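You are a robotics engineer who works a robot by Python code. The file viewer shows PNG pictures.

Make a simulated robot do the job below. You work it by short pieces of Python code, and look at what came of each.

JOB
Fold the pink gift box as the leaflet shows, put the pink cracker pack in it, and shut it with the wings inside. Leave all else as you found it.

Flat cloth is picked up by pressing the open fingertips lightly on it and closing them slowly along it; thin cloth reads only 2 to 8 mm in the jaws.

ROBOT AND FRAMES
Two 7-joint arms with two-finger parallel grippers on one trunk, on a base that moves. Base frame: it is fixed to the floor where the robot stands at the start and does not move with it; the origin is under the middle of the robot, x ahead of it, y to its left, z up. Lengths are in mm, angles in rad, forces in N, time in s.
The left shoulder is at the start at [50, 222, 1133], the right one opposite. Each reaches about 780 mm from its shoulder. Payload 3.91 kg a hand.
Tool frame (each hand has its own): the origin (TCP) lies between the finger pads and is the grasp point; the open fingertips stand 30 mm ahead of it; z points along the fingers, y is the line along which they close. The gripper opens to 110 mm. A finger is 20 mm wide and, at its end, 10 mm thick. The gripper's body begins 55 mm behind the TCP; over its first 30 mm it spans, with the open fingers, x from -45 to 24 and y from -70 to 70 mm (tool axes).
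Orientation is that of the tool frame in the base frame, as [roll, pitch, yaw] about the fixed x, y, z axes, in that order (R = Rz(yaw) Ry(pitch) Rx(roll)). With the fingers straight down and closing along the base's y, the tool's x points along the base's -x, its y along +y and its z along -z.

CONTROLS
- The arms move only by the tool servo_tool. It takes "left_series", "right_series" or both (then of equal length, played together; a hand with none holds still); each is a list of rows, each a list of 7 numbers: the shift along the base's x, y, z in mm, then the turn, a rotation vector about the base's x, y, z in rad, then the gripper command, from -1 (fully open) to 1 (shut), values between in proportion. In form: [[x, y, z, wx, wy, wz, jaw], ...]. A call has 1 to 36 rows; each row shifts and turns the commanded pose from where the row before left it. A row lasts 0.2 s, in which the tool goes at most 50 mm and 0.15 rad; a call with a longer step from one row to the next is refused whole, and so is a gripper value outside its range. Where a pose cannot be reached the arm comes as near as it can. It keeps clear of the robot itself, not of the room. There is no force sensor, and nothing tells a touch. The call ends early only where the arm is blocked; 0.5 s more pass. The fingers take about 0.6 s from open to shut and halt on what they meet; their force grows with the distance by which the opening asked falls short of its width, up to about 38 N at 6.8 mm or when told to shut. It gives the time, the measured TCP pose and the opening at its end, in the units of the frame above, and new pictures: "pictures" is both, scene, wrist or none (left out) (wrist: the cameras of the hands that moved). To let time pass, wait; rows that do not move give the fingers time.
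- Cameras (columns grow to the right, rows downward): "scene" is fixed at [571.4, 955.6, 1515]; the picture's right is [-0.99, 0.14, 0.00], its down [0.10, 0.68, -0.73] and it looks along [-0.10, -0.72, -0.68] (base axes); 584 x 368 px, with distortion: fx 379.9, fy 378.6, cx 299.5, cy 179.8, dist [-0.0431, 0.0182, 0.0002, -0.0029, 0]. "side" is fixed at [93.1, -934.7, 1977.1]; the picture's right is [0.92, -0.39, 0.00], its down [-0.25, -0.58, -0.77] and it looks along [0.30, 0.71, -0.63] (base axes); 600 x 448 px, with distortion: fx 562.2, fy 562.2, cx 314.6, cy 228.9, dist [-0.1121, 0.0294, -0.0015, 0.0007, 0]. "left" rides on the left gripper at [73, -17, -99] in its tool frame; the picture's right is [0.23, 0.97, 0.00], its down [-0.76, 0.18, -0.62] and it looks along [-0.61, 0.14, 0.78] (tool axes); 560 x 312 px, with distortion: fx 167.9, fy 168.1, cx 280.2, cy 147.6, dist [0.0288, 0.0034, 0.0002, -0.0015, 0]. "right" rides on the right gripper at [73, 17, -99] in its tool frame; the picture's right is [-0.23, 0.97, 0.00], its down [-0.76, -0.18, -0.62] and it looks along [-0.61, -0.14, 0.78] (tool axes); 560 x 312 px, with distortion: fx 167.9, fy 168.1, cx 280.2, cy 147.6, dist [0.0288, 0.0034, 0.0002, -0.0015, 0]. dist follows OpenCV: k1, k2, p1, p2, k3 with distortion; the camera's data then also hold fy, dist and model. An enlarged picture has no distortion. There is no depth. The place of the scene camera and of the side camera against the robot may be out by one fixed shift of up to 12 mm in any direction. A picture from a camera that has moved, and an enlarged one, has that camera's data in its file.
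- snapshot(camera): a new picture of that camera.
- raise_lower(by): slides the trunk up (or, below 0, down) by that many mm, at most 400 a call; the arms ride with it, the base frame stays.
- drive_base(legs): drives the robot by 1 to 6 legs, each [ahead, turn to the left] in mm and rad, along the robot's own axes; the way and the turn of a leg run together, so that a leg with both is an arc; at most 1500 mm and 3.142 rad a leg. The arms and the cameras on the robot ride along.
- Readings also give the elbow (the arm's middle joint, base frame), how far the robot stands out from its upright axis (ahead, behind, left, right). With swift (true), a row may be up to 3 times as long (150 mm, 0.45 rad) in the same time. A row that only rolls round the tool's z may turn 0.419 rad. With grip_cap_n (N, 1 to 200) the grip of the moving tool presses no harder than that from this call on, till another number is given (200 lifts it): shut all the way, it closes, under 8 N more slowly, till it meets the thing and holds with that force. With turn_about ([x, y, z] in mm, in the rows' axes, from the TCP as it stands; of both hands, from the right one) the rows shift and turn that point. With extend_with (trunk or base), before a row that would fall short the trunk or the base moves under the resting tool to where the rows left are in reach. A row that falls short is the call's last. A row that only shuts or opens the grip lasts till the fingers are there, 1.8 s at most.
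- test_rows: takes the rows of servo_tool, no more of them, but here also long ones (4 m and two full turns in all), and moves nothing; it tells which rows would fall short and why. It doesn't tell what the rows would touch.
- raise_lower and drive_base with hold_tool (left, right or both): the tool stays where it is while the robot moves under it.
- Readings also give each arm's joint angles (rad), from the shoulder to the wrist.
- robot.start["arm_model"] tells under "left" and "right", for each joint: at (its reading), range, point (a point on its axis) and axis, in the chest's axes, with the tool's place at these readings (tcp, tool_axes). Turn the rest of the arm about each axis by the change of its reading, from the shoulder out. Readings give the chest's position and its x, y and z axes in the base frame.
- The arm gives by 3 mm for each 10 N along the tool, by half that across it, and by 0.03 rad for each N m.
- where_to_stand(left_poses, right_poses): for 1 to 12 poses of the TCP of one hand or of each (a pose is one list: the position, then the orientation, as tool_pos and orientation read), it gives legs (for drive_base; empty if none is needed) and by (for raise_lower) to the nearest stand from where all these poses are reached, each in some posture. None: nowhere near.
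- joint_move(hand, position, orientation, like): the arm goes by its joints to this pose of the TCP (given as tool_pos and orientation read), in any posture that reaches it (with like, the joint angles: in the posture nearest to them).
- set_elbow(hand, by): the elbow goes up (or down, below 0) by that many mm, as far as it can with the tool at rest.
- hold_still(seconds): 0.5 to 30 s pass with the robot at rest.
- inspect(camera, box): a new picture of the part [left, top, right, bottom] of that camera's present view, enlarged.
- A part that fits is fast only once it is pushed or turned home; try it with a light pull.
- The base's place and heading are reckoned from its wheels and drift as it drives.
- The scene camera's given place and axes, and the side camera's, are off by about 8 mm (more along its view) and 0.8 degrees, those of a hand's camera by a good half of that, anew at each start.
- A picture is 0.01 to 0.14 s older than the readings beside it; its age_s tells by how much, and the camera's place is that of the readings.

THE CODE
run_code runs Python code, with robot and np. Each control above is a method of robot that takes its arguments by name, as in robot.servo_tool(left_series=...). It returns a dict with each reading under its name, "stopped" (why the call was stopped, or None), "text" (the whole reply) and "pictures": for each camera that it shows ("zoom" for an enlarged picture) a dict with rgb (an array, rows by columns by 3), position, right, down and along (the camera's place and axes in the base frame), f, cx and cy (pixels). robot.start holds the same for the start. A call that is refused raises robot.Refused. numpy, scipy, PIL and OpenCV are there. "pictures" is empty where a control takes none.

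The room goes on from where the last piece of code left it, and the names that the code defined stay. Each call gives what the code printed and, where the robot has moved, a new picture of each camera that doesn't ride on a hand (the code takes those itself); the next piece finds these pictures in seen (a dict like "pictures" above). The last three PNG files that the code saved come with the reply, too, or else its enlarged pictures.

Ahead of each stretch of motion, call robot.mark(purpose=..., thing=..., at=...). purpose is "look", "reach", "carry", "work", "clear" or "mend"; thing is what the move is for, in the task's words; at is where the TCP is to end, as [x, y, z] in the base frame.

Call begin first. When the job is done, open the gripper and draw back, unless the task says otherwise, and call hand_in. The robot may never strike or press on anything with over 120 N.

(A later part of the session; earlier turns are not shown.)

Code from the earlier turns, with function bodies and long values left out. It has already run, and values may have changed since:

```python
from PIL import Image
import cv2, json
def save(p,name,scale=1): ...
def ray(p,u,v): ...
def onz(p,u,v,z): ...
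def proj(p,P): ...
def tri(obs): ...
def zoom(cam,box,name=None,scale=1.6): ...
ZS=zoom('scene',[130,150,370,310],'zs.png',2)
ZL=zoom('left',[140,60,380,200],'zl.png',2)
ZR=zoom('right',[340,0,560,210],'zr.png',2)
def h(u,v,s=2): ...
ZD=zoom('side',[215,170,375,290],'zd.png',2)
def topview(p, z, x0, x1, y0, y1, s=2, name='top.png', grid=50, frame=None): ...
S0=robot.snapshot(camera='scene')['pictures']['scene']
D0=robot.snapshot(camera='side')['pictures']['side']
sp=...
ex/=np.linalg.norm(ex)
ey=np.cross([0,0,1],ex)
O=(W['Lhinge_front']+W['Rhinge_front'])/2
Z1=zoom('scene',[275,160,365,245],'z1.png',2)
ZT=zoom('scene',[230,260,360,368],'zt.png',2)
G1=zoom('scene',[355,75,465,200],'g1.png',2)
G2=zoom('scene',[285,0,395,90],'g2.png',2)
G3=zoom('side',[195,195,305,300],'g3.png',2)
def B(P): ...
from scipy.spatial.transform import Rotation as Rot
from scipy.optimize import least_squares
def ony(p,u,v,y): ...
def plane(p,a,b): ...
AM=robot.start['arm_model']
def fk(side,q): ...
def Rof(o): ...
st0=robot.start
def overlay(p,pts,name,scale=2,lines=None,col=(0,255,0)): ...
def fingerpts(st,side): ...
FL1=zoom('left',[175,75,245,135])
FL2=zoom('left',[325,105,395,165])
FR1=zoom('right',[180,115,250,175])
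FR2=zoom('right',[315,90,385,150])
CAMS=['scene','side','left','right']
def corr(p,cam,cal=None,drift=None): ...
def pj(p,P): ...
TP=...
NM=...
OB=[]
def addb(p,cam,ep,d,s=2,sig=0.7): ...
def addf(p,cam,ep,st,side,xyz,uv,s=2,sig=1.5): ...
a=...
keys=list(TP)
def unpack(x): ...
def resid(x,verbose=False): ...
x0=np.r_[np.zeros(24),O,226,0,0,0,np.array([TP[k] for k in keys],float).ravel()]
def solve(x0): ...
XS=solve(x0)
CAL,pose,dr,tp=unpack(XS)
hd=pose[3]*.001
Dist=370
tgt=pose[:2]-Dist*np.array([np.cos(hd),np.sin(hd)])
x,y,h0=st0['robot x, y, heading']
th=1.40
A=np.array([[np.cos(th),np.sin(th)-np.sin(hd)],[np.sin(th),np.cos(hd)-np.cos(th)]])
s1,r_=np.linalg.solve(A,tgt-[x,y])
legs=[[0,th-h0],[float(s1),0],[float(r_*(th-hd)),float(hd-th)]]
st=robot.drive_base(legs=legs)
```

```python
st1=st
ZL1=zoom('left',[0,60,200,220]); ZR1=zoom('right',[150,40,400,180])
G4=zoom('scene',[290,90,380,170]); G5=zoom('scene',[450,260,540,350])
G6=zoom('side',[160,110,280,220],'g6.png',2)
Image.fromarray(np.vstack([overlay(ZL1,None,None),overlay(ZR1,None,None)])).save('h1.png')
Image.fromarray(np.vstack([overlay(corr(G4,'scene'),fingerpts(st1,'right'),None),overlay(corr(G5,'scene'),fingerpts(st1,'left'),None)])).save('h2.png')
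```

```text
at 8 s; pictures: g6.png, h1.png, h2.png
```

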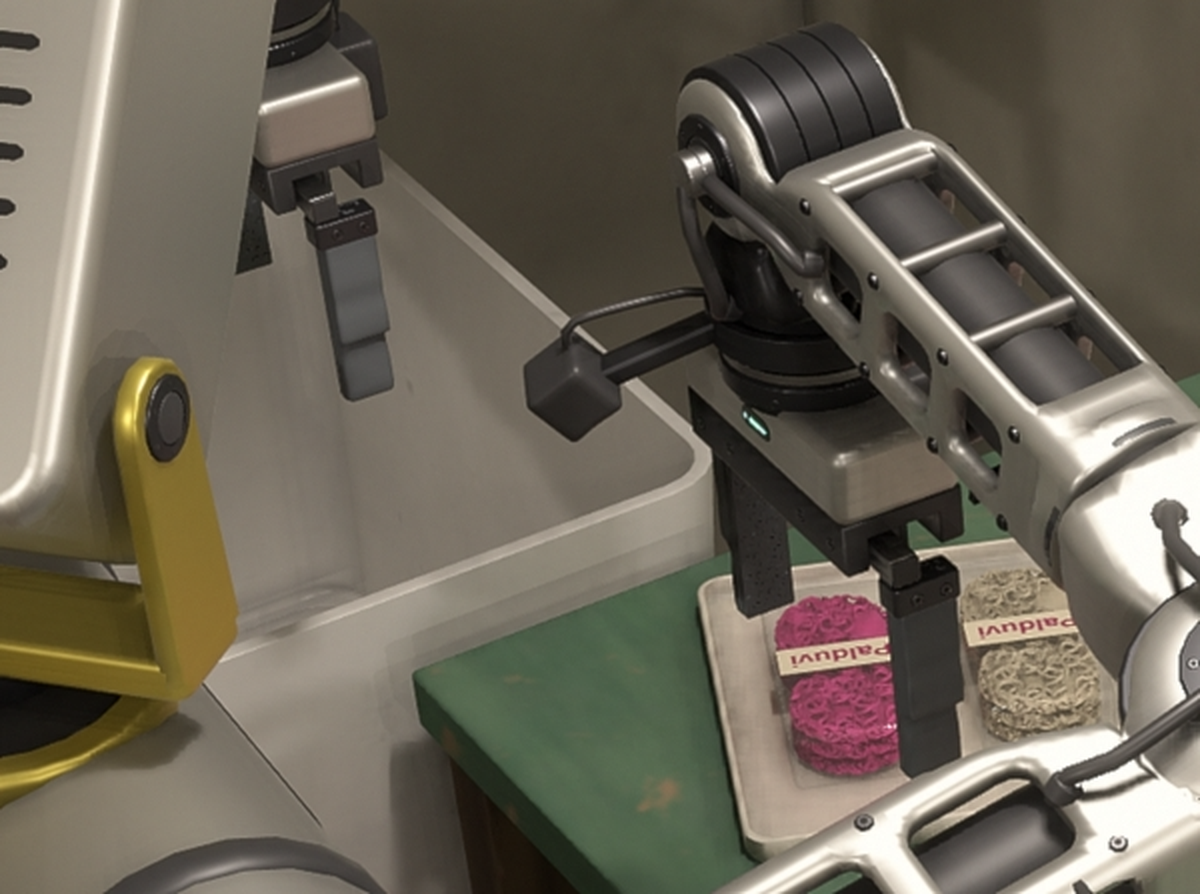

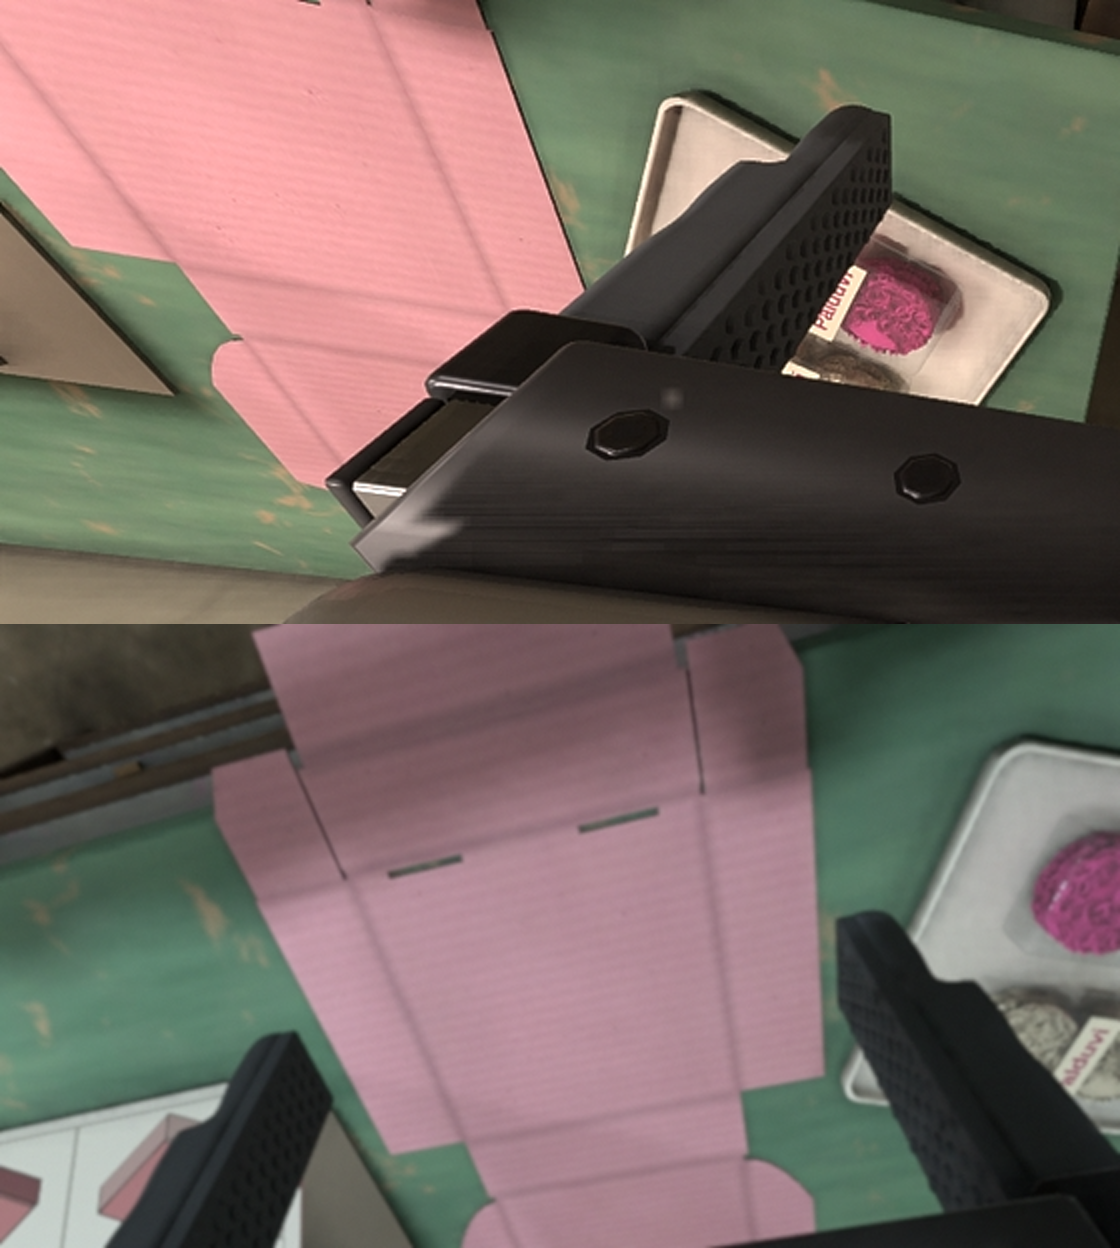

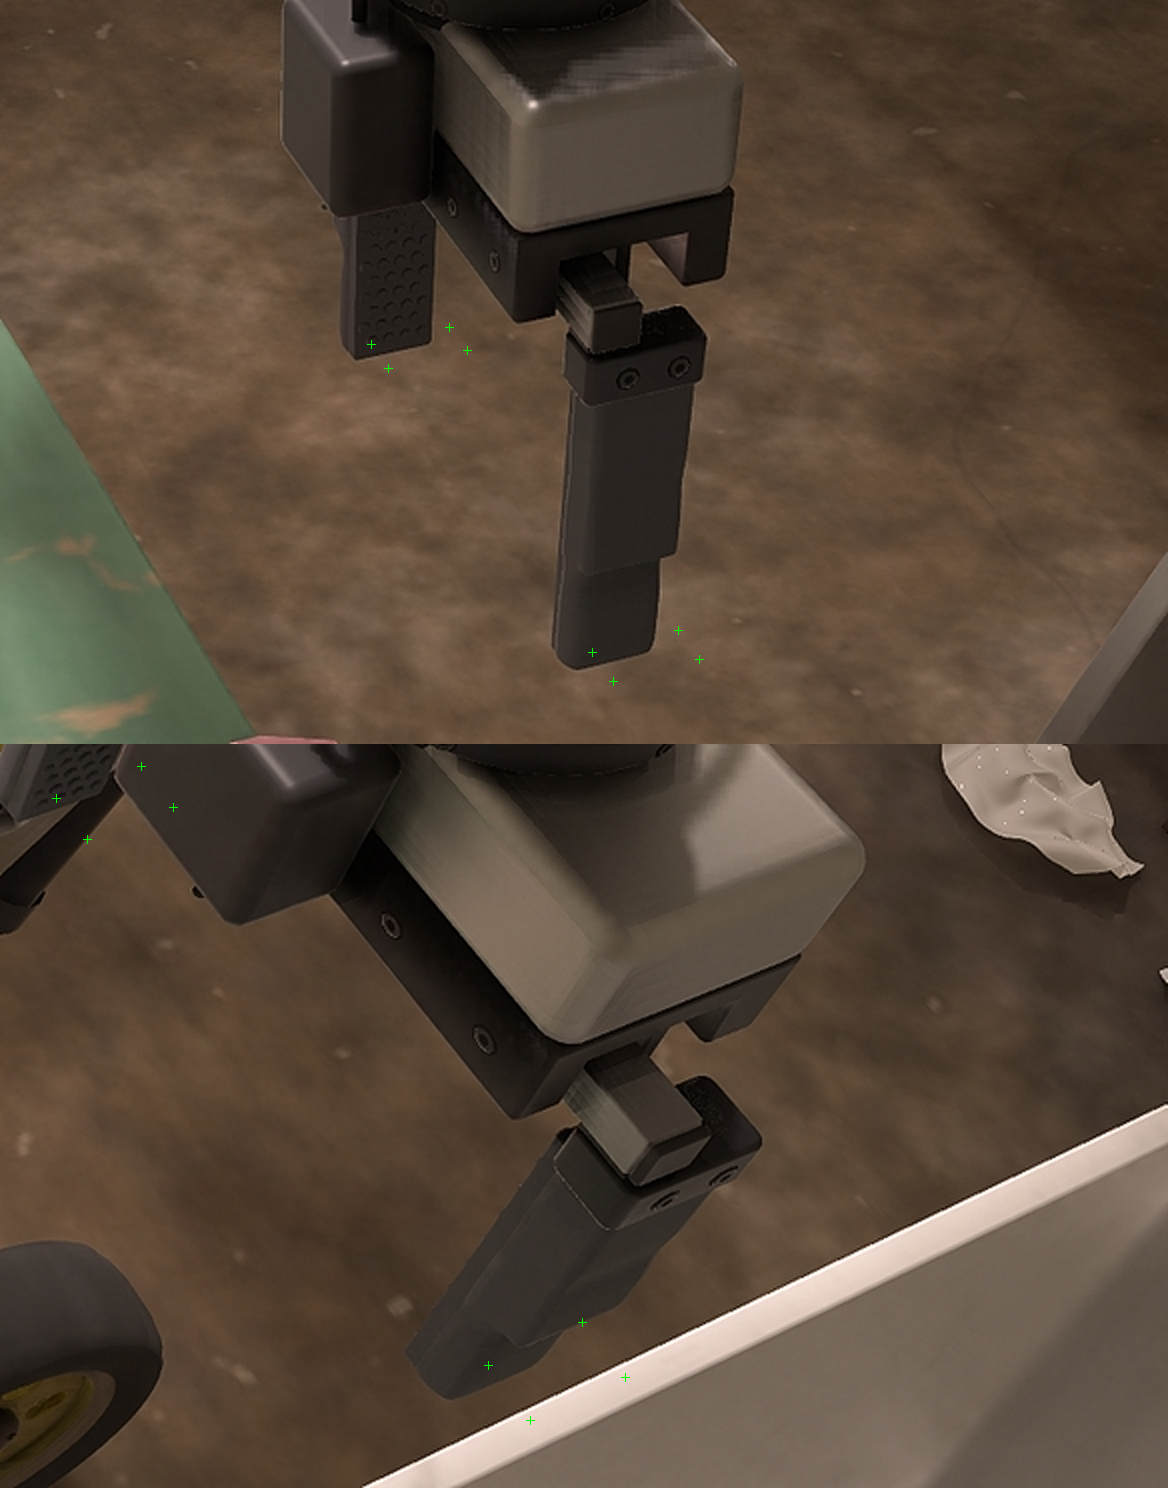

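```python
addb(ZL1,'left',1,{'Lwall_frontout':(492,31),'Lhinge_front':(369,5),'Rwall_rearout':(72,246),'Rhinge_rear':(177,263),'backR':(234,335),'wingR2':(214,383),'wingRf':(297,482)},sig=.8)
d={'B':(252,632),'F':(286,751),'Rear_tip2':(212,770),'Rear_ch':(216,822),'Rwall_frontout':(257,905),'Rhinge_front':(346,879),'Lhinge_front':(702,794),'Lwall_frontout':(810,769),'Lear_ch':(804,668),'C':(686,640),'G':(825,1075),'H':(741,1091),'Rwall_rearout':(391,1154),'Rhinge_rear':(465,1142),'backL':(748,1156),'wingL2':(814,1198)}
addb(ZR1,'right',1,{k:(u,v-624) for k,(u,v) in d.items()},sig=.8)
for p,c,s,y,a,b in[(G4,'scene','right',-55,(432,344),(355,361)),(G4,'scene','right',64,(654,650),(571,671)),(G6,'side','right',55,(746,619),(792,601)),(G6,'side','left',-64,(348,404),(395,388))]:
    addf(p,c,1,st1,s,[10,y,30],a,sig=2); addf(p,c,1,st1,s,[-10,y,30],b,sig=2)
addf(G5,'scene',1,st1,'left',[-10,-55,30],(19,824-744),sig=3); addf(G5,'scene',1,st1,'left',[-10,55,30],(405,1356-744),sig=3)
XS=solve(XS)
def setframe():
    global CAL,DR,O,ex,ey,RB,TPf
    CAL,pose,DR,TPf=unpack(XS)
    Rz=Rot.from_rotvec([0,0,DR[2]]).as_matrix(); c0=np.array([500,330,0.])
    O=Rz@(pose[:3]-c0)+c0+np.array([DR[0],DR[1],0]); a=pose[3]*.001+DR[2]
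    RB=Rot.from_rotvec([0,0,a]).as_matrix(); ex,ey=RB[:,0],RB[:,1]; print('O',O,'yaw',round(a,4))
setframe()
def B(P): return (np.array(P)-O)@RB
def Wd(b): return O+np.array(b,float)@RB.T
def C(p,cam): return corr(p,cam,CAL,DR)
print('robot',B([87.1,242.8,0]))
z1=C(Z1,'scene')
for q in [(360,0),(406,80),(788,697),(815,742)]: print('edge',B(onz(z1,*h(*q),O[2]-1.5)))
```

```text
cost 51.27302045680847 278
pose [455.5 315.7 841.2 207.8] [0.6 0.4 0.6 1.7] drift [-7.9  5.4 10. ] [0.5 0.4 1.6]
scene [ -3.6 -15.2  -5.6  -0.3  16.7  10.9] [2.  1.5 1.5 1.8 2.1 1.3]
side [  0.2  -5.2 -10.    1.   -7.    5.3] [3.1 3.3 3.8 1.9 1.9 1.9]
left [-2.3  5.   7.6  3.1 -7.2  0.2] [0.3 0.5 0.5 2.4 1.2 1.4]
right [ 3.5 -5.2 -7.3 -2.1  2.5  3.2] [0.3 0.5 0.5 1.7 1.5 1.3]
{'inner': array([-100.2,   77.9]), 'earin': array([-58.3,  85.5]), 'eartip': array([-58.6, 119.8]), 'earch': array([-39.2, 129.7]), 'wallfo': array([  0.6, 130.9]), 'hingef': array([ 0. , 84.5]), 'wallro': array([169.5, 130.9]), 'hinger': array([170.4,  83.6]), 'back': array([221.1,  82.9]), 'lid': array([387. ,  79.7]), 'wingf': array([366.7, 120.8]), 'wing2': array([270.7, 120.7]), 'rim': array([-51. ,  81.5])}
scene 0 b Lear_ch [-1.6 -0.4]
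scene 0 b Rwall_frontout [-1.7  0.2]
O [447.7 320.7 841.2] yaw 0.2178
robot [-368.9    1.9 -841.2]
edge [ -38.7 -173.1   -1.5]
edge [ -38.4 -131.4   -1.5]
edge [-43.5 131.3  -1.5]
edge [-43.6 146.9  -1.5]
at 8 s; pictures: none, as the robot has not moved
```

```python
from scipy.spatial.transform import Slerp
from scipy.interpolate import CubicSpline, PchipInterpolator
rad=np.radians
def Ru(a): return Rot.from_rotvec([rad(a),0,0]).as_matrix()
def Rv(a): return Rot.from_rotvec([0,rad(a),0]).as_matrix()
def Rw(a): return Rot.from_rotvec([0,0,rad(a)]).as_matrix()
DOWN=np.diag([-1.,1,-1])
CMD={}
def sync(st,sides=('left','right')):
    for s in sides: CMD[s]=(np.array(st[s+'_tool_pos'],float),Rof(st[s+'_orientation']),float(st[s+'_opening']))
sync(st1); ST=st1
def cur(s):
    p,R,o=CMD[s]; return (B(p),RB.T@R,o)
def meas(s,st=None):
    st=st or ST; return (B(st[s+'_tool_pos']),RB.T@Rof(st[s+'_orientation']),st[s+'_opening'])
def tip(t,R,o): return (np.array(t,float)-30*R[:,2],R,o)   # pose from fingertip centre
def ang(R1,R2): return np.linalg.norm(Rot.from_matrix(R2@R1.T).as_rotvec())
def flow(keys,step=40,rstep=0.125,n=None,ease=True):
    "smooth path through key poses (box frame) -> list of row-end poses"
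    d=[0]
    for a,b in zip(keys[:-1],keys[1:]): d.append(d[-1]+max(np.linalg.norm(b[0]-a[0])/step,ang(a[1],b[1])/rstep,0.3))
    d=np.array(d); P=PchipInterpolator(d,np.array([k[0] for k in keys])); S=Slerp(d,Rot.from_matrix([k[1] for k in keys]))
    N=n or int(np.ceil(d[-1]))+(1 if ease else 0)
    while True:
        w=np.ones(N)
        if ease and N>2: w[0]=w[-1]=.5
        t=np.clip(np.cumsum(w)/w.sum()*d[-1],0,d[-1])
        out=[(P(x),S(x).as_matrix(),float(np.interp(x,d,[k[2] for k in keys]))) for x in t]
        al=[keys[0]]+out
        if all(np.linalg.norm(b[0]-a[0])<49.5 and ang(a[1],b[1])<.148 for a,b in zip(al[:-1],al[1:])): return out
        N+=1
def torows(s,path):
    p0,R0,_=CMD[s]; rows=[]
    for p,R,o in path:
        p=Wd(p); R=RB@R
        rows.append([float(x) for x in np.r_[p-p0,Rot.from_matrix(R@R0.T).as_rotvec(),np.clip(1-o/55,-1,1)]]); p0,R0=p,R
    return rows
def pad(L_,R_):
    n=max(len(L_ or []),len(R_ or [])); f=lambda P:None if P is None else list(P)+[P[-1]]*(n-len(P))
    return f(L_),f(R_)
def test(left=None,right=None):
    left,right=pad(left,right); kw={}
    if left: kw['left_series']=torows('left',left)
    if right: kw['right_series']=torows('right',right)
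    print(robot.test_rows(**kw)['text'])
def show(st=None):
    st=st or ST
    for s in('left','right'):
        p,R,o=meas(s,st); c=cur(s)
        print(s,'tip',p+30*R[:,2],'err',p-c[0],'roterr(mrad)',Rot.from_matrix(R@c[1].T).as_rotvec()*1000,'open',o,'q',np.round(st[s+'_joint angles'],2).tolist(),'elbow',B(st[s+'_elbow']))
    print('t',st['t'],'chest',B(st['chest position']),'stopped',st['stopped'])
def go(left=None,right=None,quiet=False,**kw):
    global ST
    left,right=pad(left,right); n=len(left or right)
    for i in range(0,n,36):
        k=dict(kw)
        if left: k['left_series']=torows('left',left[i:i+36])
        if right: k['right_series']=torows('right',right[i:i+36])
        ST=robot.servo_tool(**k)
        for s,P in(('left',left),('right',right)):
            if P: p,R,o=P[i:i+36][-1]; CMD[s]=(Wd(p),RB@R,o)
        if ST['stopped'] or 'short' in ST['text']: print('!!',ST['text']); break
    if not quiet: show()
    return ST
def mark(purpose,thing,pose): robot.mark(purpose=purpose,thing=thing,at=[round(float(x)) for x in Wd(pose[0])])
def about(pose,c,Rm,o=None):
    c=np.array(c,float); return (c+Rm@(pose[0]-c),Rm@pose[1],pose[2] if o is None else o)
def shift(pose,d,o=None): return (pose[0]+np.array(d,float),pose[1],pose[2] if o is None else o)
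# own arm model for previews
def ik_follow(s,path,q=None,chest=None):
    q=np.array(q if q is not None else ST[s+'_joint angles'],float); Rc=np.array(ST['chest axes']).T; pc=np.array(chest if chest is not None else ST['chest position']); rg=np.array(AM[s]['range']); out=[]
    for p,R,o in path:
        pt=Rc.T@(Wd(p)-pc); Rt=Rc.T@RB@R; q0=q.copy()
        def f(x):
            a,b,_=fk(s,x); return np.r_[a-pt,200*Rot.from_matrix(b@Rt.T).as_rotvec(),2*(x-q0),1.0*((x-rg.mean(1))/(rg[:,1]-rg[:,0])*2)**3]
        r=least_squares(f,np.clip(q,rg[:,0]+.031,rg[:,1]-.031),bounds=(rg[:,0]+.03,rg[:,1]-.03)); q=r.x
        out.append((q.copy(),np.linalg.norm(r.fun[:6]),B(Rc@fk(s,q)[2][3]+pc)))
    return out
PHI=28
def pinchpose(sg,ulead,vtip=98,o=30,w=-0.3):
    R=Ru(-90*sg)@Rv(-PHI)@DOWN
    return tip([ulead-10*np.cos(rad(PHI)),sg*vtip,w],R,o)
PL=pinchpose(1,-45.7); PR=pinchpose(-1,-41.5)
print(PL,PR)
preL=shift(PL,-45*PL[1][:,2]); preR=shift(PR,-45*PR[1][:,2])
cl,cr=cur('left'),cur('right'); print(cl[0],cr[0])
def mid(a,b,f,p=None,o=None):
    return ((1-f)*a[0]+f*b[0] if p is None else np.array(p,float),Slerp([0,1],Rot.from_matrix([a[1],b[1]]))(f).as_matrix(),(1-f)*a[2]+f*b[2] if o is None else o)
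aL=flow([cl,mid(cl,preL,.6,[-115,230,90]),preL]); aR=flow([cr,mid(cr,preR,.6,[-115,-130,130]),preR])
n=max(len(aL),len(aR)); aL=flow([cl,mid(cl,preL,.6,[-115,230,90]),preL],n=n); aR=flow([cr,mid(cr,preR,.6,[-115,-130,130]),preR],n=n)
rollL=[about(PL,[0,84,0],Ru(a)) for a in range(0,131,8)]; rollR=[about(PR,[0,-84,0],Ru(-a)) for a in range(0,131,8)]
test(left=aL+rollL); test(right=aR+rollR)
for s,P in(('left',aL+rollL),('right',aR+rollR)):
    for i,(q,e,el) in enumerate(ik_follow(s,P)):
        if i%3==0 or i==len(P)-1: print(s,i,np.round(q,2).tolist(),round(e,1),el)
```

```text
(array([-68.6, 124.5,  -0.3]), array([[-0.9,  0. ,  0.5],
       [-0.5,  0. , -0.9],
       [-0. , -1. , -0. ]]), 30) (array([ -64.4, -124.5,   -0.3]), array([[-0.9,  0. ,  0.5],
       [ 0.5,  0. ,  0.9],
       [-0. ,  1. , -0. ]]), 30)
[-70.5 414.2 214.5] [-29.7  32.5 241.2]
left hand would fall short: row 12, 13, 14, 15, 16, 19, 20, 21, 22, 23, 24, 25, 26, 27, 28, 29, 30, 31, 32 (row 12: joint 3, 5 at its end (1 is at the shoulder); short by 10.0 mm and 0.052 rad; the last pose is in reach with the trunk moved by -200.0 mm; with extend_with the robot looks for a place from which the rows are in reach)
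right hand would fall short: row 6, 7, 8, 9, 10, 11, 12, 13, 14, 15, 28, 29, 30, 31, 32 (row 6: joint 4 at its end (1 is at the shoulder); short by 26.0 mm and 0.122 rad; another posture of the arm reaches the last pose; with extend_with the robot looks for a place from which the rows are in reach)
left 0 [0.6, 1.88, -0.38, 2.11, 1.96, -1.6, 0.42] 0.0 [-349.3  507.9  371.3]
left 3 [0.79, 2.0, -0.78, 2.33, 2.15, -1.16, 0.44] 0.0 [-387.9  498.5  380.5]
left 6 [0.89, 2.0, -1.2, 2.47, 2.24, -0.73, 0.29] 0.0 [-396.4  500.7  364.9]
left 9 [1.12, 1.84, -1.82, 2.43, 2.59, -0.42, -0.27] 0.0 [-375.6  513.9  314.6]
left 12 [1.72, 1.79, -2.54, 2.36, 2.83, -0.39, -0.55] 48.6 [-368.8  515.   267.8]
left 15 [1.76, 1.59, -2.54, 2.41, 2.83, -0.17, -0.38] 110.6 [-308.8  519.6  277.3]
left 18 [0.15, 1.29, -1.02, 2.33, 2.69, 0.04, -0.58] 0.1 [-292.9  503.3  197.2]
left 21 [1.69, 1.04, -2.54, 2.48, 2.83, 0.58, -0.46] 16.2 [-156.9  472.   295.1]
left 24 [1.59, 0.81, -2.54, 2.48, 2.83, 0.99, -0.6] 76.3 [-104.4  428.2  279. ]
left 27 [-0.14, -0.2, -0.69, 2.43, 2.48, 1.98, -2.94] 0.0 [-343.4  149.7    3.8]
left 30 [-0.11, -0.24, -0.89, 2.15, 2.04, 1.98, -2.97] 10.9 [-339.8  136.9    7. ]
left 31 [-0.11, -0.25, -0.93, 2.04, 1.93, 1.98, -2.97] 14.6 [-338.8  132.2    8.4]
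right 0 [1.78, 0.23, -1.32, 1.84, -1.31, 1.74, -1.46] 0.0 [ -34.5 -271.5  358. ]
right 3 [1.68, 0.72, -1.28, 2.39, -1.42, 1.39, -1.34] 0.0 [ -87.9 -405.7  322.8]
right 6 [1.41, 1.22, -1.32, 2.48, -1.37, 0.98, -1.8] 42.3 [-204.3 -496.6  277.9]
right 9 [1.05, 1.61, -1.62, 2.48, -0.83, 0.32, -2.94] 30.6 [-314.9 -520.8  286.9]
right 12 [1.77, 1.65, -2.54, 2.48, -0.9, 0.1, -2.97] 61.0 [-331.4 -520.2  274. ]
right 15 [1.1, 1.1, -2.27, 2.02, -2.05, -0.83, -1.89] 0.0 [-196.1 -481.6  213.5]
right 18 [1.17, 1.27, -2.11, 2.31, -1.37, -0.28, -2.67] 0.1 [-231.5 -502.7  243. ]
right 21 [1.69, 1.12, -2.54, 2.32, -0.97, -0.25, -2.97] 55.2 [-182.3 -486.5  292.5]
right 24 [1.5, 0.77, -1.98, 2.48, -2.51, 1.2, -1.14] 18.7 [ -96.9 -417.6  268.8]
right 27 [1.59, 0.37, -1.97, 2.41, -2.24, 1.63, -1.05] 0.0 [ -37.4 -313.8  289.2]
right 30 [1.67, -0.02, -2.06, 2.14, -1.9, 1.79, -1.08] 0.0 [ -24.6 -201.4  313.9]
right 31 [1.68, -0.13, -2.11, 2.04, -1.81, 1.83, -1.12] 0.0 [ -28.9 -168.5  314.9]
at 8 s; pictures: scene, side
```

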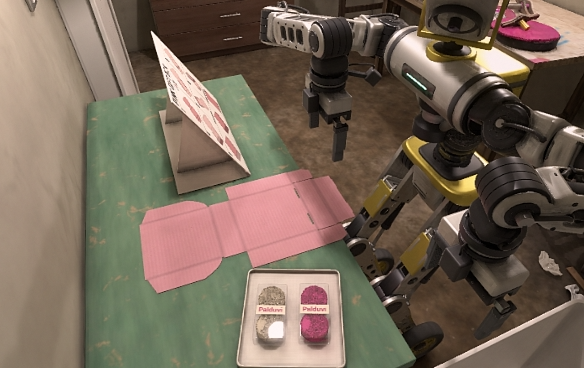

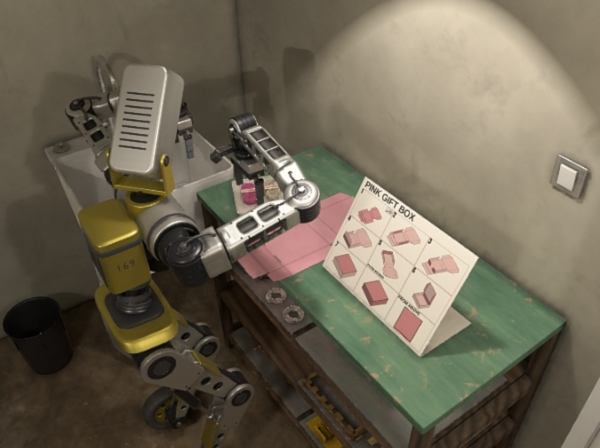

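```python
import time
def rodr(a,t):
    K=np.array([[0,-a[2],a[1]],[a[2],0,-a[0]],[-a[1],a[0],0]]); return np.eye(3)+np.sin(t)*K+(1-np.cos(t))*K@K
MD={s:(np.array(AM[s]['axis'])/np.linalg.norm(AM[s]['axis'],axis=1)[:,None],np.array(AM[s]['point']),np.array(AM[s]['at']),np.array(AM[s]['range']),np.array(AM[s]['tcp']),np.array(AM[s]['tool_axes']).T) for s in('left','right')}
def fkj(s,q):
    ax,pt,at,rg,tc,ta=MD[s]; Rm=np.eye(3); t=np.zeros(3); P=np.zeros((7,3)); A=np.zeros((7,3))
    for i in range(7):
        P[i]=Rm@pt[i]+t; A[i]=Rm@ax[i]; Ri=rodr(ax[i],q[i]-at[i]); t=Rm@(pt[i]-Ri@pt[i])+t; Rm=Rm@Ri
    p=Rm@tc+t; J=np.vstack([np.cross(A,p-P).T,200*A.T]); return p,Rm@ta,P,J
def ik(s,pt,Rt,q,it=40,k=0.15):
    rg=MD[s][3]; q=q.copy()
    for i in range(it):
        p,R,P,J=fkj(s,q); e=np.r_[pt-p,200*Rot.from_matrix(Rt@R.T).as_rotvec()]
        Jp=J.T@np.linalg.inv(J@J.T+25*np.eye(6))
        m1=q-rg[:,0]; m2=rg[:,1]-q; g=np.maximum(0,.6-m1)-np.maximum(0,.6-m2)
        dq=Jp@e+((np.eye(7)-Jp@J)@g*k if i<it-6 else 0); dq*=min(1,.4/max(1e-9,np.abs(dq).max()))
        q=np.clip(q+dq,rg[:,0]+.02,rg[:,1]-.02)
    p,R,P,J=fkj(s,q); e=np.r_[pt-p,200*Rot.from_matrix(Rt@R.T).as_rotvec()]
    return q,np.linalg.norm(e),P
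def follow(s,path,q=None,dz=0,du=0,it=14,k=.15):
    q=np.array(q if q is not None else ST[s+'_joint angles'],float); Rc=np.array(ST['chest axes']).T; pc=np.array(ST['chest position'])+[0,0,dz]+du*ex; rg=MD[s][3]; out=[]
    for p,R,o in path:
        q,e,P=ik(s,Rc.T@(Wd(p)-pc),Rc.T@RB@R,q,it,k); out.append((q,e,B(Rc@P[3]+pc),np.minimum(q-rg[:,0],rg[:,1]-q).min()))
    return out
def rep(out,ev=3):
    for i,(q,e,el,m) in enumerate(out):
        if i%ev==0 or i==len(out)-1: print(i,np.round(q,2).tolist(),'err',round(e,1),'elbow',el,'margin',round(m,2))
for q4 in(2.5,2.3,2.0,1.5,.5,.1):
    q=MD['left'][2].copy(); q[3]=q4; P=fkj('left',q)[2]; print(q4,np.linalg.norm(P[5]-P[1]))
rng=np.random.default_rng(0)
def sols(s,pose,dz=0,du=0,N=40):
    rg=MD[s][3]; res=[]
    for i in range(N):
        o=follow(s,[pose],rng.uniform(rg[:,0],rg[:,1]),dz,du,it=50)[0]
        if o[1]<1 and not any(np.abs(o[0]-r[0]).max()<.5 for r in res): res.append(o)
    return res
t0=time.time()
for dz in(0,100):
    print('dz',dz); rep(sols('left',PL,dz),1)
print(time.time()-t0)
```

```text
2.5 222.79897624631573
2.3 275.86847676239825
2.0 350.1733685267945
1.5 455.8284511134615
0.5 577.3641031342197
0.1 586.9426969372649
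dz 0
0 [-0.39, 0.9, -0.44, 2.04, -0.38, 0.52, 2.43] err 0.0 elbow [-373.4  450.5  108.5] margin 0.48
1 [0.46, 1.2, -1.52, 2.04, -2.39, -0.62, -1.66] err 0.0 elbow [-261.6  492.2  180.3] margin 0.47
2 [-0.49, 0.68, -0.21, 2.04, 2.32, -0.66, -0.34] err 0.0 elbow [-411.9  405.8   76.5] margin 0.48
3 [0.9, 1.17, -2.03, 2.04, -2.16, -0.75, -1.83] err 0.0 elbow [-220.   488.3  202.3] margin 0.48
4 [-0.49, 0.08, 0.2, 2.04, 1.74, -1.22, -0.01] err 0.0 elbow [-442.5  249.6   22. ] margin 0.48
dz 100
0 [0.7, 0.93, -2.01, 1.63, -2.21, -0.95, -1.79] err 0.0 elbow [-200.1  448.2  239. ] margin 0.56
1 [0.57, 0.95, -1.83, 1.63, 0.82, 0.89, 1.42] err 0.0 elbow [-220.4  452.7  231.5] margin 0.74
2 [-0.4, 0.03, 0.2, 1.63, 1.77, -1.31, -0.34] err 0.0 elbow [-418.   235.   111.1] margin 0.43
3 [-0.05, 0.88, -0.95, 1.63, 0.1, 0.71, 1.91] err 0.0 elbow [-316.4  440.9  189.8] margin 0.88
4 [-0.38, -0.05, 0.28, 1.63, -1.44, 1.38, 2.82] err 0.0 elbow [-413.3  214.   109.3] margin 0.19
2.0904150009155273
at 8 s; pictures: none, as the robot has not moved
```

```python
def pinchpose(sg,ulead,phi,vtip=98,o=30,w=-0.3):
    R=Ru(-90*sg)@Rv(-phi)@DOWN
    return tip([ulead-10*np.cos(rad(phi)),sg*vtip,w],R,o)
t0=time.time()
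for phi in(28,45,60):
  for dz,du in((0,0),(100,0),(0,-70)):
    P=pinchpose(1,-45.7,phi); roll=[about(P,[0,84,0],Ru(a)) for a in range(0,129,8)]
    print('phi',phi,'dz',dz,'du',du)
    for o in sols('left',P,dz,du,N=14):
        f=follow('left',roll,o[0],dz,du,it=12)
        ok=[i for i,x in enumerate(f) if x[1]>1.5]; j=(ok[0]-1) if ok else len(f)-1
        print('   ',np.round(o[0],1).tolist(),o[2].round(),'-> max',j*8,np.round(f[j][0],1).tolist(),f[j][2].round(),'maxstep',round(max([np.abs(a[0]-b[0]).max() for a,b in zip(f[:j],f[1:j+1])]+[0]),2))
print(time.time()-t0)
```

```text
phi 28 dz 0 du 0
    [0.9, 1.2, -2.0, 2.0, -2.2, -0.7, -1.8] [-222.  489.  202.] -> max 24 [0.8, 1.3, -1.8, 2.3, -1.3, -0.2, -2.8] [-253.  506.  229.] maxstep 0.61
    [-0.5, 0.1, 0.2, 2.0, 1.7, -1.2, -0.0] [-442.  248.   22.] -> max 40 [-0.4, 0.3, -0.0, 2.5, 0.9, -1.2, 0.6] [-416.  314.   26.] maxstep 0.2
    [0.4, 1.2, -1.5, 2.0, -2.4, -0.6, -1.6] [-265.  492.  179.] -> max 40 [-0.3, 1.0, -0.4, 2.5, -2.4, 0.7, -2.0] [-346.  462.  118.] maxstep 0.75
    [0.2, 1.2, -1.2, 2.0, 0.6, 0.6, 1.6] [-287.  490.  166.] -> max 40 [-0.1, 1.1, -0.6, 2.5, 0.6, -0.6, 1.4] [-312.  487.  155.] maxstep 0.27
    [0.8, 1.2, -2.0, 2.0, 1.0, 0.7, 1.3] [-226.  489.  200.] -> max 32 [1.2, 1.3, -2.1, 2.4, 2.6, 0.3, -0.4] [-232.  504.  247.] maxstep 0.75
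    [-0.5, 0.7, -0.2, 2.0, 2.4, -0.6, -0.4] [-409.  410.   79.] -> max 32 [1.1, 1.3, -1.9, 2.4, 2.7, 0.3, -0.5] [-239.  505.  241.] maxstep 0.86
phi 28 dz 100 du 0
    [0.2, 1.0, -1.4, 1.6, 0.5, 0.8, 1.6] [-269.  454.  212.] -> max 104 [0.2, 0.3, -1.1, 2.2, -0.2, -2.0, 1.0] [-245.  294.  113.] maxstep 0.26
    [0.7, 0.9, -2.0, 1.6, -2.2, -0.9, -1.8] [-202.  449.  238.] -> max 24 [0.7, 1.1, -1.8, 2.0, -1.8, -0.4, -2.4] [-230.  480.  273.] maxstep 0.29
    [-0.4, -0.0, 0.3, 1.6, 1.7, -1.4, -0.3] [-415.  222.  110.] -> max 128 [-0.2, -0.2, -0.9, 1.8, -1.1, -1.8, 0.4] [-353.  160.  102.] maxstep 0.23
    [-0.4, 0.3, -0.1, 1.6, -1.1, 1.0, 2.7] [-417.  310.  125.] -> max 16 [-0.4, 0.6, -0.3, 1.9, -1.2, 0.6, 2.8] [-410.  383.  158.] maxstep 0.2
phi 28 dz 0 du -70
    [-0.2, 0.7, -0.3, 1.9, 2.3, -0.7, -0.2] [-420.  401.   55.] -> max 128 [1.5, 0.0, -2.0, 1.9, 1.1, -1.9, 1.7] [-92. 213. 277.] maxstep 0.51
    [-0.2, 0.0, 0.2, 1.9, 1.6, -1.3, 0.1] [-441.  237.   -1.] -> max 88 [0.5, 0.4, -0.8, 2.3, 0.3, -2.0, 1.0] [-250.  310.   44.] maxstep 0.17
    [0.6, 1.1, -1.5, 1.9, -2.5, -0.6, -1.4] [-300.  478.  169.] -> max 128 [1.6, 0.0, -2.1, 1.9, -2.0, 1.9, -1.4] [-92. 203. 298.] maxstep 0.26
    [-0.0, 0.9, -0.7, 1.9, -0.2, 0.5, 2.4] [-374.  453.  104.] -> max 128 [1.7, -0.1, -2.2, 1.9, 1.3, -1.7, 1.8] [-96. 184. 330.] maxstep 0.5
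phi 45 dz 0 du 0
    [-0.7, -0.1, 0.2, 2.1, 1.7, -1.0, -0.1] [-488.  197.   47.] -> max 32 [-0.7, 0.1, -0.0, 2.5, 0.9, -0.8, 0.3] [-492.  266.   53.] maxstep 0.25
    [0.7, 1.1, -2.0, 2.1, 1.4, 0.9, 0.8] [-229.  481.  176.] -> max 32 [0.8, 1.2, -1.9, 2.5, 2.3, 0.8, -0.3] [-229.  492.  204.] maxstep 0.31
    [2.9, 2.1, 2.3, 2.1, -2.2, -0.5, -2.1] [-348.  470.  130.] -> max 8 [2.8, 2.1, 2.4, 2.2, -2.0, -0.3, -2.4] [-361.  471.  134.] maxstep 0.3
    [0.7, 1.1, -2.0, 2.1, -1.7, -0.9, -2.4] [-228.  481.  177.] -> max 16 [0.8, 1.2, -2.0, 2.3, -1.4, -0.7, -2.8] [-236.  492.  197.] maxstep 0.27
phi 45 dz 100 du 0
    [-0.4, 0.7, -0.6, 1.7, 0.1, 0.6, 1.7] [-394.  400.  165.] -> max 128 [-0.2, 0.0, -1.0, 1.9, -1.1, -1.6, 0.5] [-372.  215.   99.] maxstep 0.19
    [-0.6, -0.0, 0.1, 1.7, 1.9, -1.0, -0.5] [-462.  212.  131.] -> max 128 [-0.3, -0.0, -0.9, 1.9, -1.2, -1.5, 0.5] [-398.  196.  106.] maxstep 0.32
    [2.9, 2.3, 2.2, 1.7, 0.6, 0.6, 1.4] [-352.  428.  179.] -> max 16 [2.8, 2.3, 2.4, 1.9, 0.7, 0.3, 1.0] [-373.  435.  191.] maxstep 0.21
    [0.6, 0.9, -2.0, 1.7, -1.8, -1.1, -2.2] [-216.  441.  219.] -> max 24 [0.6, 1.0, -1.9, 2.0, -1.4, -0.8, -2.9] [-224.  465.  248.] maxstep 0.28
    [0.6, 0.9, -2.0, 1.7, 1.3, 1.1, 1.0] [-211.  440.  220.] -> max 72 [0.8, 0.8, -1.9, 2.3, 2.8, 1.4, -1.1] [-163.  414.  226.] maxstep 0.31
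    [-0.1, 0.9, -1.1, 1.7, -2.3, -0.7, -1.9] [-321.  440.  189.] -> max 48 [-0.7, 0.3, -0.2, 2.2, -2.7, 0.6, -2.7] [-478.  298.  151.] maxstep 0.35
phi 45 dz 0 du -70
    [0.1, 1.0, -1.0, 2.0, -2.1, -0.4, -2.0] [-365.  464.  120.] -> max 48 [-0.3, 0.3, -0.2, 2.4, -2.8, 1.0, -2.4] [-450.  308.   13.] maxstep 0.44
    [-0.4, 0.1, 0.1, 2.0, 1.6, -0.8, 0.0] [-497.  245.   15.] -> max 128 [0.0, -0.1, -0.9, 2.0, -1.0, -1.8, 0.2] [-367.  179.   -2.] maxstep 0.24
    [0.1, 1.0, -1.0, 2.0, 1.1, 0.4, 1.1] [-363.  465.  121.] -> max 40 [0.8, 1.1, -1.6, 2.4, 2.8, 0.7, -0.7] [-282.  481.  191.] maxstep 0.83
phi 60 dz 0 du 0
    [-0.8, 0.2, -0.2, 2.2, -0.9, 0.3, 2.5] [-509.  287.   72.] -> max 40 [-0.4, 0.8, -0.7, 2.5, -0.8, -0.7, 2.0] [-397.  422.   85.] maxstep 0.25
    [2.8, 2.2, 2.2, 2.2, 1.4, 0.6, 0.5] [-367.  447.  102.] -> max 40 [2.9, 2.3, 2.2, 2.5, 2.3, 0.8, -1.0] [-358.  443.   96.] maxstep 0.32
    [0.8, 0.9, -2.1, 2.2, -1.4, -1.3, -2.6] [-198.  452.  147.] -> max 8 [0.7, 1.0, -2.1, 2.3, -1.4, -1.2, -2.8] [-209.  460.  151.] maxstep 0.19
    [0.4, 1.0, -1.7, 2.2, 1.6, 1.0, 0.5] [-261.  465.  130.] -> max 40 [0.4, 1.0, -1.7, 2.5, 2.2, 1.1, -0.6] [-246.  463.  133.] maxstep 0.23
    [2.8, 2.2, 2.3, 2.2, -1.8, -0.6, -2.6] [-370.  445.  102.] -> max 8 [2.8, 2.2, 2.3, 2.3, -1.6, -0.6, -2.9] [-372.  448.  106.] maxstep 0.29
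    [-0.5, 0.8, -0.7, 2.2, -1.9, -0.5, -2.6] [-398.  431.   95.] -> max 8 [-0.6, 0.7, -0.6, 2.3, -1.7, -0.3, -2.9] [-432.  411.   91.] maxstep 0.31
phi 60 dz 100 du 0
    [0.2, 0.8, -1.5, 1.8, 1.4, 1.0, 0.7] [-280.  429.  181.] -> max 128 [0.0, 0.3, -1.3, 1.9, 2.1, 1.7, -2.3] [-312.  288.  101.] maxstep 0.25
    [-0.4, 0.7, -0.8, 1.8, -2.3, -0.6, -2.1] [-397.  392.  160.] -> max 48 [-0.8, 0.1, -0.2, 2.1, -2.8, 0.2, -2.8] [-511.  241.  164.] maxstep 0.19
    [-0.7, 0.0, -0.1, 1.8, 2.3, -0.6, -0.9] [-489.  231.  147.] -> max 128 [-0.2, 0.2, -1.1, 1.9, 1.9, 1.4, -2.4] [-381.  261.  103.] maxstep 0.28
    [0.5, 0.8, -2.0, 1.8, -1.5, -1.3, -2.4] [-211.  418.  195.] -> max 16 [0.6, 0.8, -2.0, 1.9, -1.4, -1.2, -2.8] [-215.  432.  208.] maxstep 0.2
    [-0.0, 0.8, -1.3, 1.8, -1.9, -0.9, -2.4] [-315.  426.  175.] -> max 16 [-0.1, 0.9, -1.2, 1.9, -1.7, -0.8, -2.8] [-330.  434.  183.] maxstep 0.25
    [-0.7, 0.1, -0.1, 1.8, -0.8, 0.6, 2.2] [-488.  237.  147.] -> max 128 [-0.3, 0.2, -1.0, 1.9, -1.3, -1.4, 0.7] [-385.  258.  104.] maxstep 0.25
phi 60 dz 0 du -70
    [-0.5, 0.1, -0.1, 2.1, 1.7, -0.4, -0.1] [-526.  243.   28.] -> max 128 [-0.1, 0.1, -0.9, 2.1, -1.1, -1.5, 0.3] [-403.  224.   -6.] maxstep 0.36
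    [-0.5, 0.4, -0.3, 2.1, -0.7, 0.1, 2.4] [-500.  330.   37.] -> max 128 [0.1, 0.2, -1.1, 2.1, -1.0, -1.7, 0.5] [-340.  261.    1.] maxstep 0.18
    [-0.5, 0.4, -0.3, 2.1, -0.0, 0.1, 1.8] [-493.  343.   40.] -> max 128 [0.0, 0.1, -1.0, 2.1, -1.1, -1.6, 0.4] [-378.  240.   -5.] maxstep 0.15
    [0.9, 0.9, -2.1, 2.1, 1.9, 1.2, 0.6] [-241.  446.  163.] -> max 72 [1.0, 0.7, -1.9, 2.4, 2.8, 1.6, -1.1] [-195.  405.  159.] maxstep 0.21
7.639671087265015
at 8 s; pictures: none, as the robot has not moved
```

```python
def ttext(s,path):
    try: return robot.test_rows(**{s+'_series':torows(s,path)})['text']
    except robot.Refused as e: return 'REF '+str(e)
t0=time.time()
for s,sg,ul in(('left',1,-45.7),('right',-1,-41.5)):
  c=cur(s)
  for dz,du in((100,0),(0,-110),(100,-110)):
    for phi in(45,60,80):
        P=pinchpose(sg,ul,phi); off=np.array([-du,0,-dz])
        pre=shift(P,-25*P[1][:,2])
        roll=[about(P,[0,sg*84,0],Ru(sg*a)) for a in range(0,129,8)]
        path=[shift(x,off) for x in [pre]+roll]
        print(s,dz,du,phi,ttext(s,path)[:230])
print(time.time()-t0)
```

```text
left 100 0 45 left hand would fall short: row 1, 2, 3, 4, 5, 6, 7, 8, 9, 10, 11, 12, 13, 14, 15, 16 (row 1: joint 3, 5 at its end (1 is at the shoulder); short by 142.0 mm and 0.576 rad; the last pose is in reach with the trunk moved by 50.0 mm
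left 100 0 60 left hand would fall short: row 2, 8, 9, 10, 11, 12, 13, 14, 15, 16, 17, 18 (row 2: the arm would meet the robot's body; short by 12.0 mm and 0.0 rad; no clear posture reaches the last pose from here; it does with the base -100.0 
left 100 0 80 left hand would fall short: row 1, 2, 3, 4, 5, 6, 7, 8, 9, 10, 11, 12, 13, 14, 15, 16, 17, 18 (row 1: joint 4 at its end (1 is at the shoulder); short by 284.0 mm and 1.274 rad; no clear posture reaches the last pose from here; it
left 0 -110 45 left hand would fall short: row 1, 2, 3, 4 (row 1: joint 5 at its end (1 is at the shoulder); short by 105.0 mm and 0.506 rad; another posture of the arm reaches the last pose; with extend_with the robot looks for a place from whi
left 0 -110 60 every row is in reach
left 0 -110 80 left hand would fall short: row 1 (row 1: joint 4 at its end (1 is at the shoulder); short by 201.0 mm and 1.047 rad; another posture of the arm reaches the last pose; with extend_with the robot looks for a place from which the ro
left 100 -110 45 left hand would fall short: row 10, 11, 12, 13, 14, 15, 16, 17, 18 (row 10: joint 5 at its end (1 is at the shoulder); short by 4.0 mm and 0.105 rad; another posture of the arm reaches the last pose; with extend_with the robot loo
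left 100 -110 60 left hand would fall short: row 1, 2, 3, 4, 5, 6, 7, 8, 9, 10, 11, 12, 13, 14, 15, 16, 17, 18 (row 1: joint 1 at its end (1 is at the shoulder); short by 138.0 mm and 0.576 rad; another posture of the arm reaches the last pose; wi
left 100 -110 80 left hand would fall short: row 1 (row 1: the arm would meet the robot's body; short by 46.0 mm and 0.209 rad; another posture of the arm reaches the last pose; with extend_with the robot looks for a place from which the rows are 
right 100 0 45 right hand would fall short: row 10, 11, 12, 13, 14, 15, 16, 17, 18 (row 10: the arm would meet the robot's body; short by 5.0 mm and 0.14 rad; another posture of the arm reaches the last pose; with extend_with the robot looks for
right 100 0 60 right hand would fall short: row 1, 2, 3, 4, 5, 6, 7, 8, 9, 10, 11, 12, 13, 14, 15, 16, 17, 18 (row 1: joint 4 at its end (1 is at the shoulder); short by 225.0 mm and 1.065 rad; the last pose is in reach with the trunk moved by -
right 100 0 80 right hand would fall short: row 1, 2, 3, 4, 5, 6, 7, 8, 9, 10, 11, 12, 13, 14, 15, 16, 17, 18 (row 1: joint 4 at its end (1 is at the shoulder); short by 228.0 mm and 1.204 rad; no clear posture reaches the last pose from here; i
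right 0 -110 45 right hand would fall short: row 10, 11, 12, 13, 14, 15, 16, 17, 18 (row 10: joint 5 at its end (1 is at the shoulder); short by 5.0 mm and 0.122 rad; another posture of the arm reaches the last pose; with extend_with the robot lo
right 0 -110 60 right hand would fall short: row 8, 9, 10, 11, 12, 13, 14, 15, 16, 17, 18 (row 8: the arm would meet the robot's body; short by 2.0 mm and 0.07 rad; another posture of the arm reaches the last pose; with extend_with the robot look
right 0 -110 80 right hand would fall short: row 8, 9, 10, 11, 12, 13, 14, 15, 16, 17, 18 (row 8: joint 3, 7 at its end (1 is at the shoulder); short by 2.0 mm and 0.14 rad; another posture of the arm reaches the last pose; with extend_with the r
right 100 -110 45 right hand would fall short: row 10, 11, 12, 13, 14, 15, 16, 17, 18 (row 10: joint 5 at its end (1 is at the shoulder); short by 4.0 mm and 0.105 rad; another posture of the arm reaches the last pose; with extend_with the robot lo
right 100 -110 60 right hand would fall short: row 9, 10, 11, 12, 13, 14, 15, 16, 17, 18 (row 9: the arm would meet the robot's body; short by 3.0 mm and 0.105 rad; another posture of the arm reaches the last pose; with extend_with the robot looks 
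right 100 -110 80 right hand would fall short: row 1, 2, 3, 4, 5, 6, 7, 8, 9, 10, 11, 12, 13, 14, 15, 16, 17, 18 (row 1: joint 5 at its end (1 is at the shoulder); short by 177.0 mm and 0.96 rad; another posture of the arm reaches the last pose; wi
6.022357940673828
at 8 s; pictures: scene, side
```

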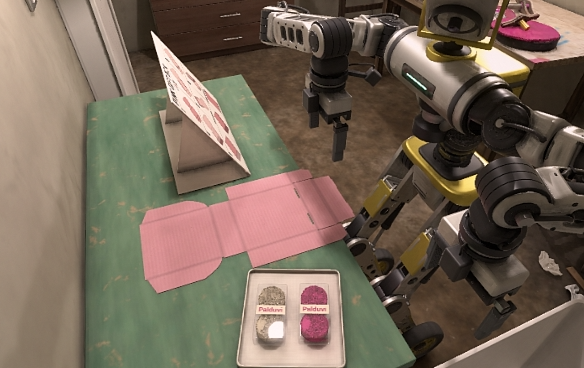

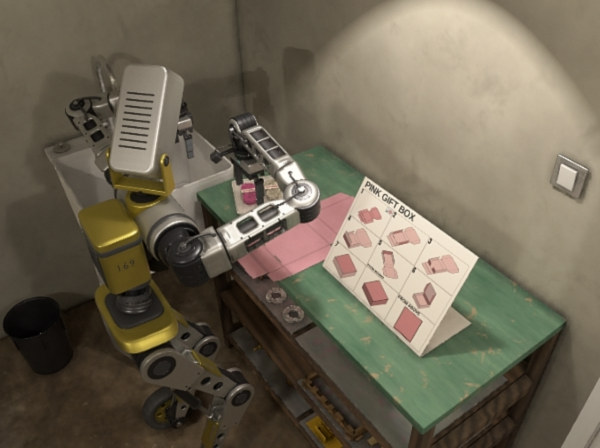

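```python
# finger profile from the left hand camera
R0=Rof(st0['left_orientation']); t0_=np.array(st0['left_tool_pos'])
def onplane_tool(p,uv,x):
    o,d=ray(corr(p,'left'),*h(*uv)); o=R0.T@(o-t0_); d=R0.T@d; return o+d*(x-o[0])/d[0]
for uv,x in(((455,150),9),((335,275),9),((220,276),11),((50,430),11)): print(onplane_tool(FL1,uv,x))
zt=C(ZT,'scene'); zs=C(ZS,'scene'); s0=C(S0,'scene'); d0=C(D0,'side')
print('tray',[B(onz(zt,*h(*q),O[2]+16)) for q in((275,58),(880,65),(930,740),(180,725))])
for k,(a,b) in {'leaf_topL':((343,204),(731,352)),'leaf_topR':((302,62),(957,514)),'leaf_botL':((499,349),(645,530))}.items():
    X,e=tri([(s0,*h(*a)),(d0,*h(*b))]); print(k,B(X),e)
print('leaf base rear',B(onz(zs,*h(255,205),O[2])))
g6=C(G6,'side')
for nm,a,b in(('label1',(617,302),(777,652)),('label2',(813,305),(781,675))): pass
print([ (B(tri([(zt,*h(*a)),(g6,*h(*b))])[0]),tri([(zt,*h(*a)),(g6,*h(*b))])[1]) for a,b in(((811,306),(781,675)),((813,367),(777,652)))])
def gparts(side,g):
    sy=-1 if side=='left' else 1; P=[]
    for s in(-1,1):
        P.append(([0,s*(g/2+5),17.5],[10,5,12.5],'tip')); P.append(([0,s*(g/2+7.5),-25],[12,7.5,30],'finger'))
    P+= [([0,0,-80],[25,64,25],'body'),([-35,0,-88],[11,19,24],'box'),([0,0,-125],[38,38,22],'ring'),([0,0,-185],[42,42,42],'wrist'),([82,sy*19,-111],[20,20,20],'cam'),([52,sy*12,-125],[20,6,10],'brk')]
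    return [(np.array(c,float),np.array(hh,float),n) for c,hh,n in P]
def boxpts(c,hh,d=6):
    ax=[np.linspace(-x,x,max(2,int(2*x/d)+1)) for x in hh]; G=np.stack(np.meshgrid(*ax),-1).reshape(-1,3)
    return c+G[(np.abs(np.abs(G)-hh)<1e-6).any(1)]
def sdbox(P,c,R,hh):
    q=np.abs((P-c)@R)-hh; return np.linalg.norm(np.maximum(q,0),axis=1)+np.minimum(q.max(1),0)
def gboxes(side,pose): return [(pose[0]+pose[1]@c,pose[1],hh,side[0]+'.'+n) for c,hh,n in gparts(side,pose[2])]
_pc={}
def gpts(side,pose):
    k=(side,round(pose[2]))
    if k not in _pc: _pc[k]=[(boxpts(c,hh,3 if n in('tip','finger') else 8),n) for c,hh,n in gparts(side,k[1])]
    return [(pose[0]+P@pose[1].T,side[0]+'.'+n) for P,n in _pc[k]]
def clear(side,pose,obs,skip=()):
    best={}
    for P,n in gpts(side,pose):
        for c,R,hh,m in obs:
            if (n.split('.')[1],m) in skip: continue
            d=sdbox(P,c,R,hh).min(); k=m.split('.')[0] if '.' in m else m
            if k not in best or d<best[k][0]: best[k]=(round(float(d),1),n,m)
    return best
def sweep(side,path,obsf,skip=(),lim=30):
    best={}
    for i,p in enumerate(path):
        for k,v in clear(side,p,obsf(i) if callable(obsf) else obsf,skip).items():
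            if k not in best or v[0]<best[k][0]: best[k]=v+(i,)
    print(side,{k:v for k,v in best.items() if v[0]<lim})
```

```text
[  9.  -64.8  25.8]
[  9.  -64.2   4.8]
[ 11.  -67.5  -1.6]
[ 11.  -67.  -19.6]
tray [array([178.9, 140.9,  16. ]), array([  6.6, 210. ,  16. ]), array([ 80.4, 392.9,  16. ]), array([254.5, 321.7,  16. ])]
leaf_topL [ 245.2 -148.   264.2] [0.3, 0.3]
leaf_topR [ 250.8 -566.6  262.6] [0.1, 0.1]
leaf_botL [  96.6 -150.9    6.3] [1.5, 1.5]
leaf base rear [ 286.1 -150.5    0. ]
[(array([ 63.5, 282. ,  30.4]), [0.0, 0.0]), (array([ 70.5, 298.4,  30.1]), [0.1, 0.1])]
at 8 s; pictures: none, as the robot has not moved
```

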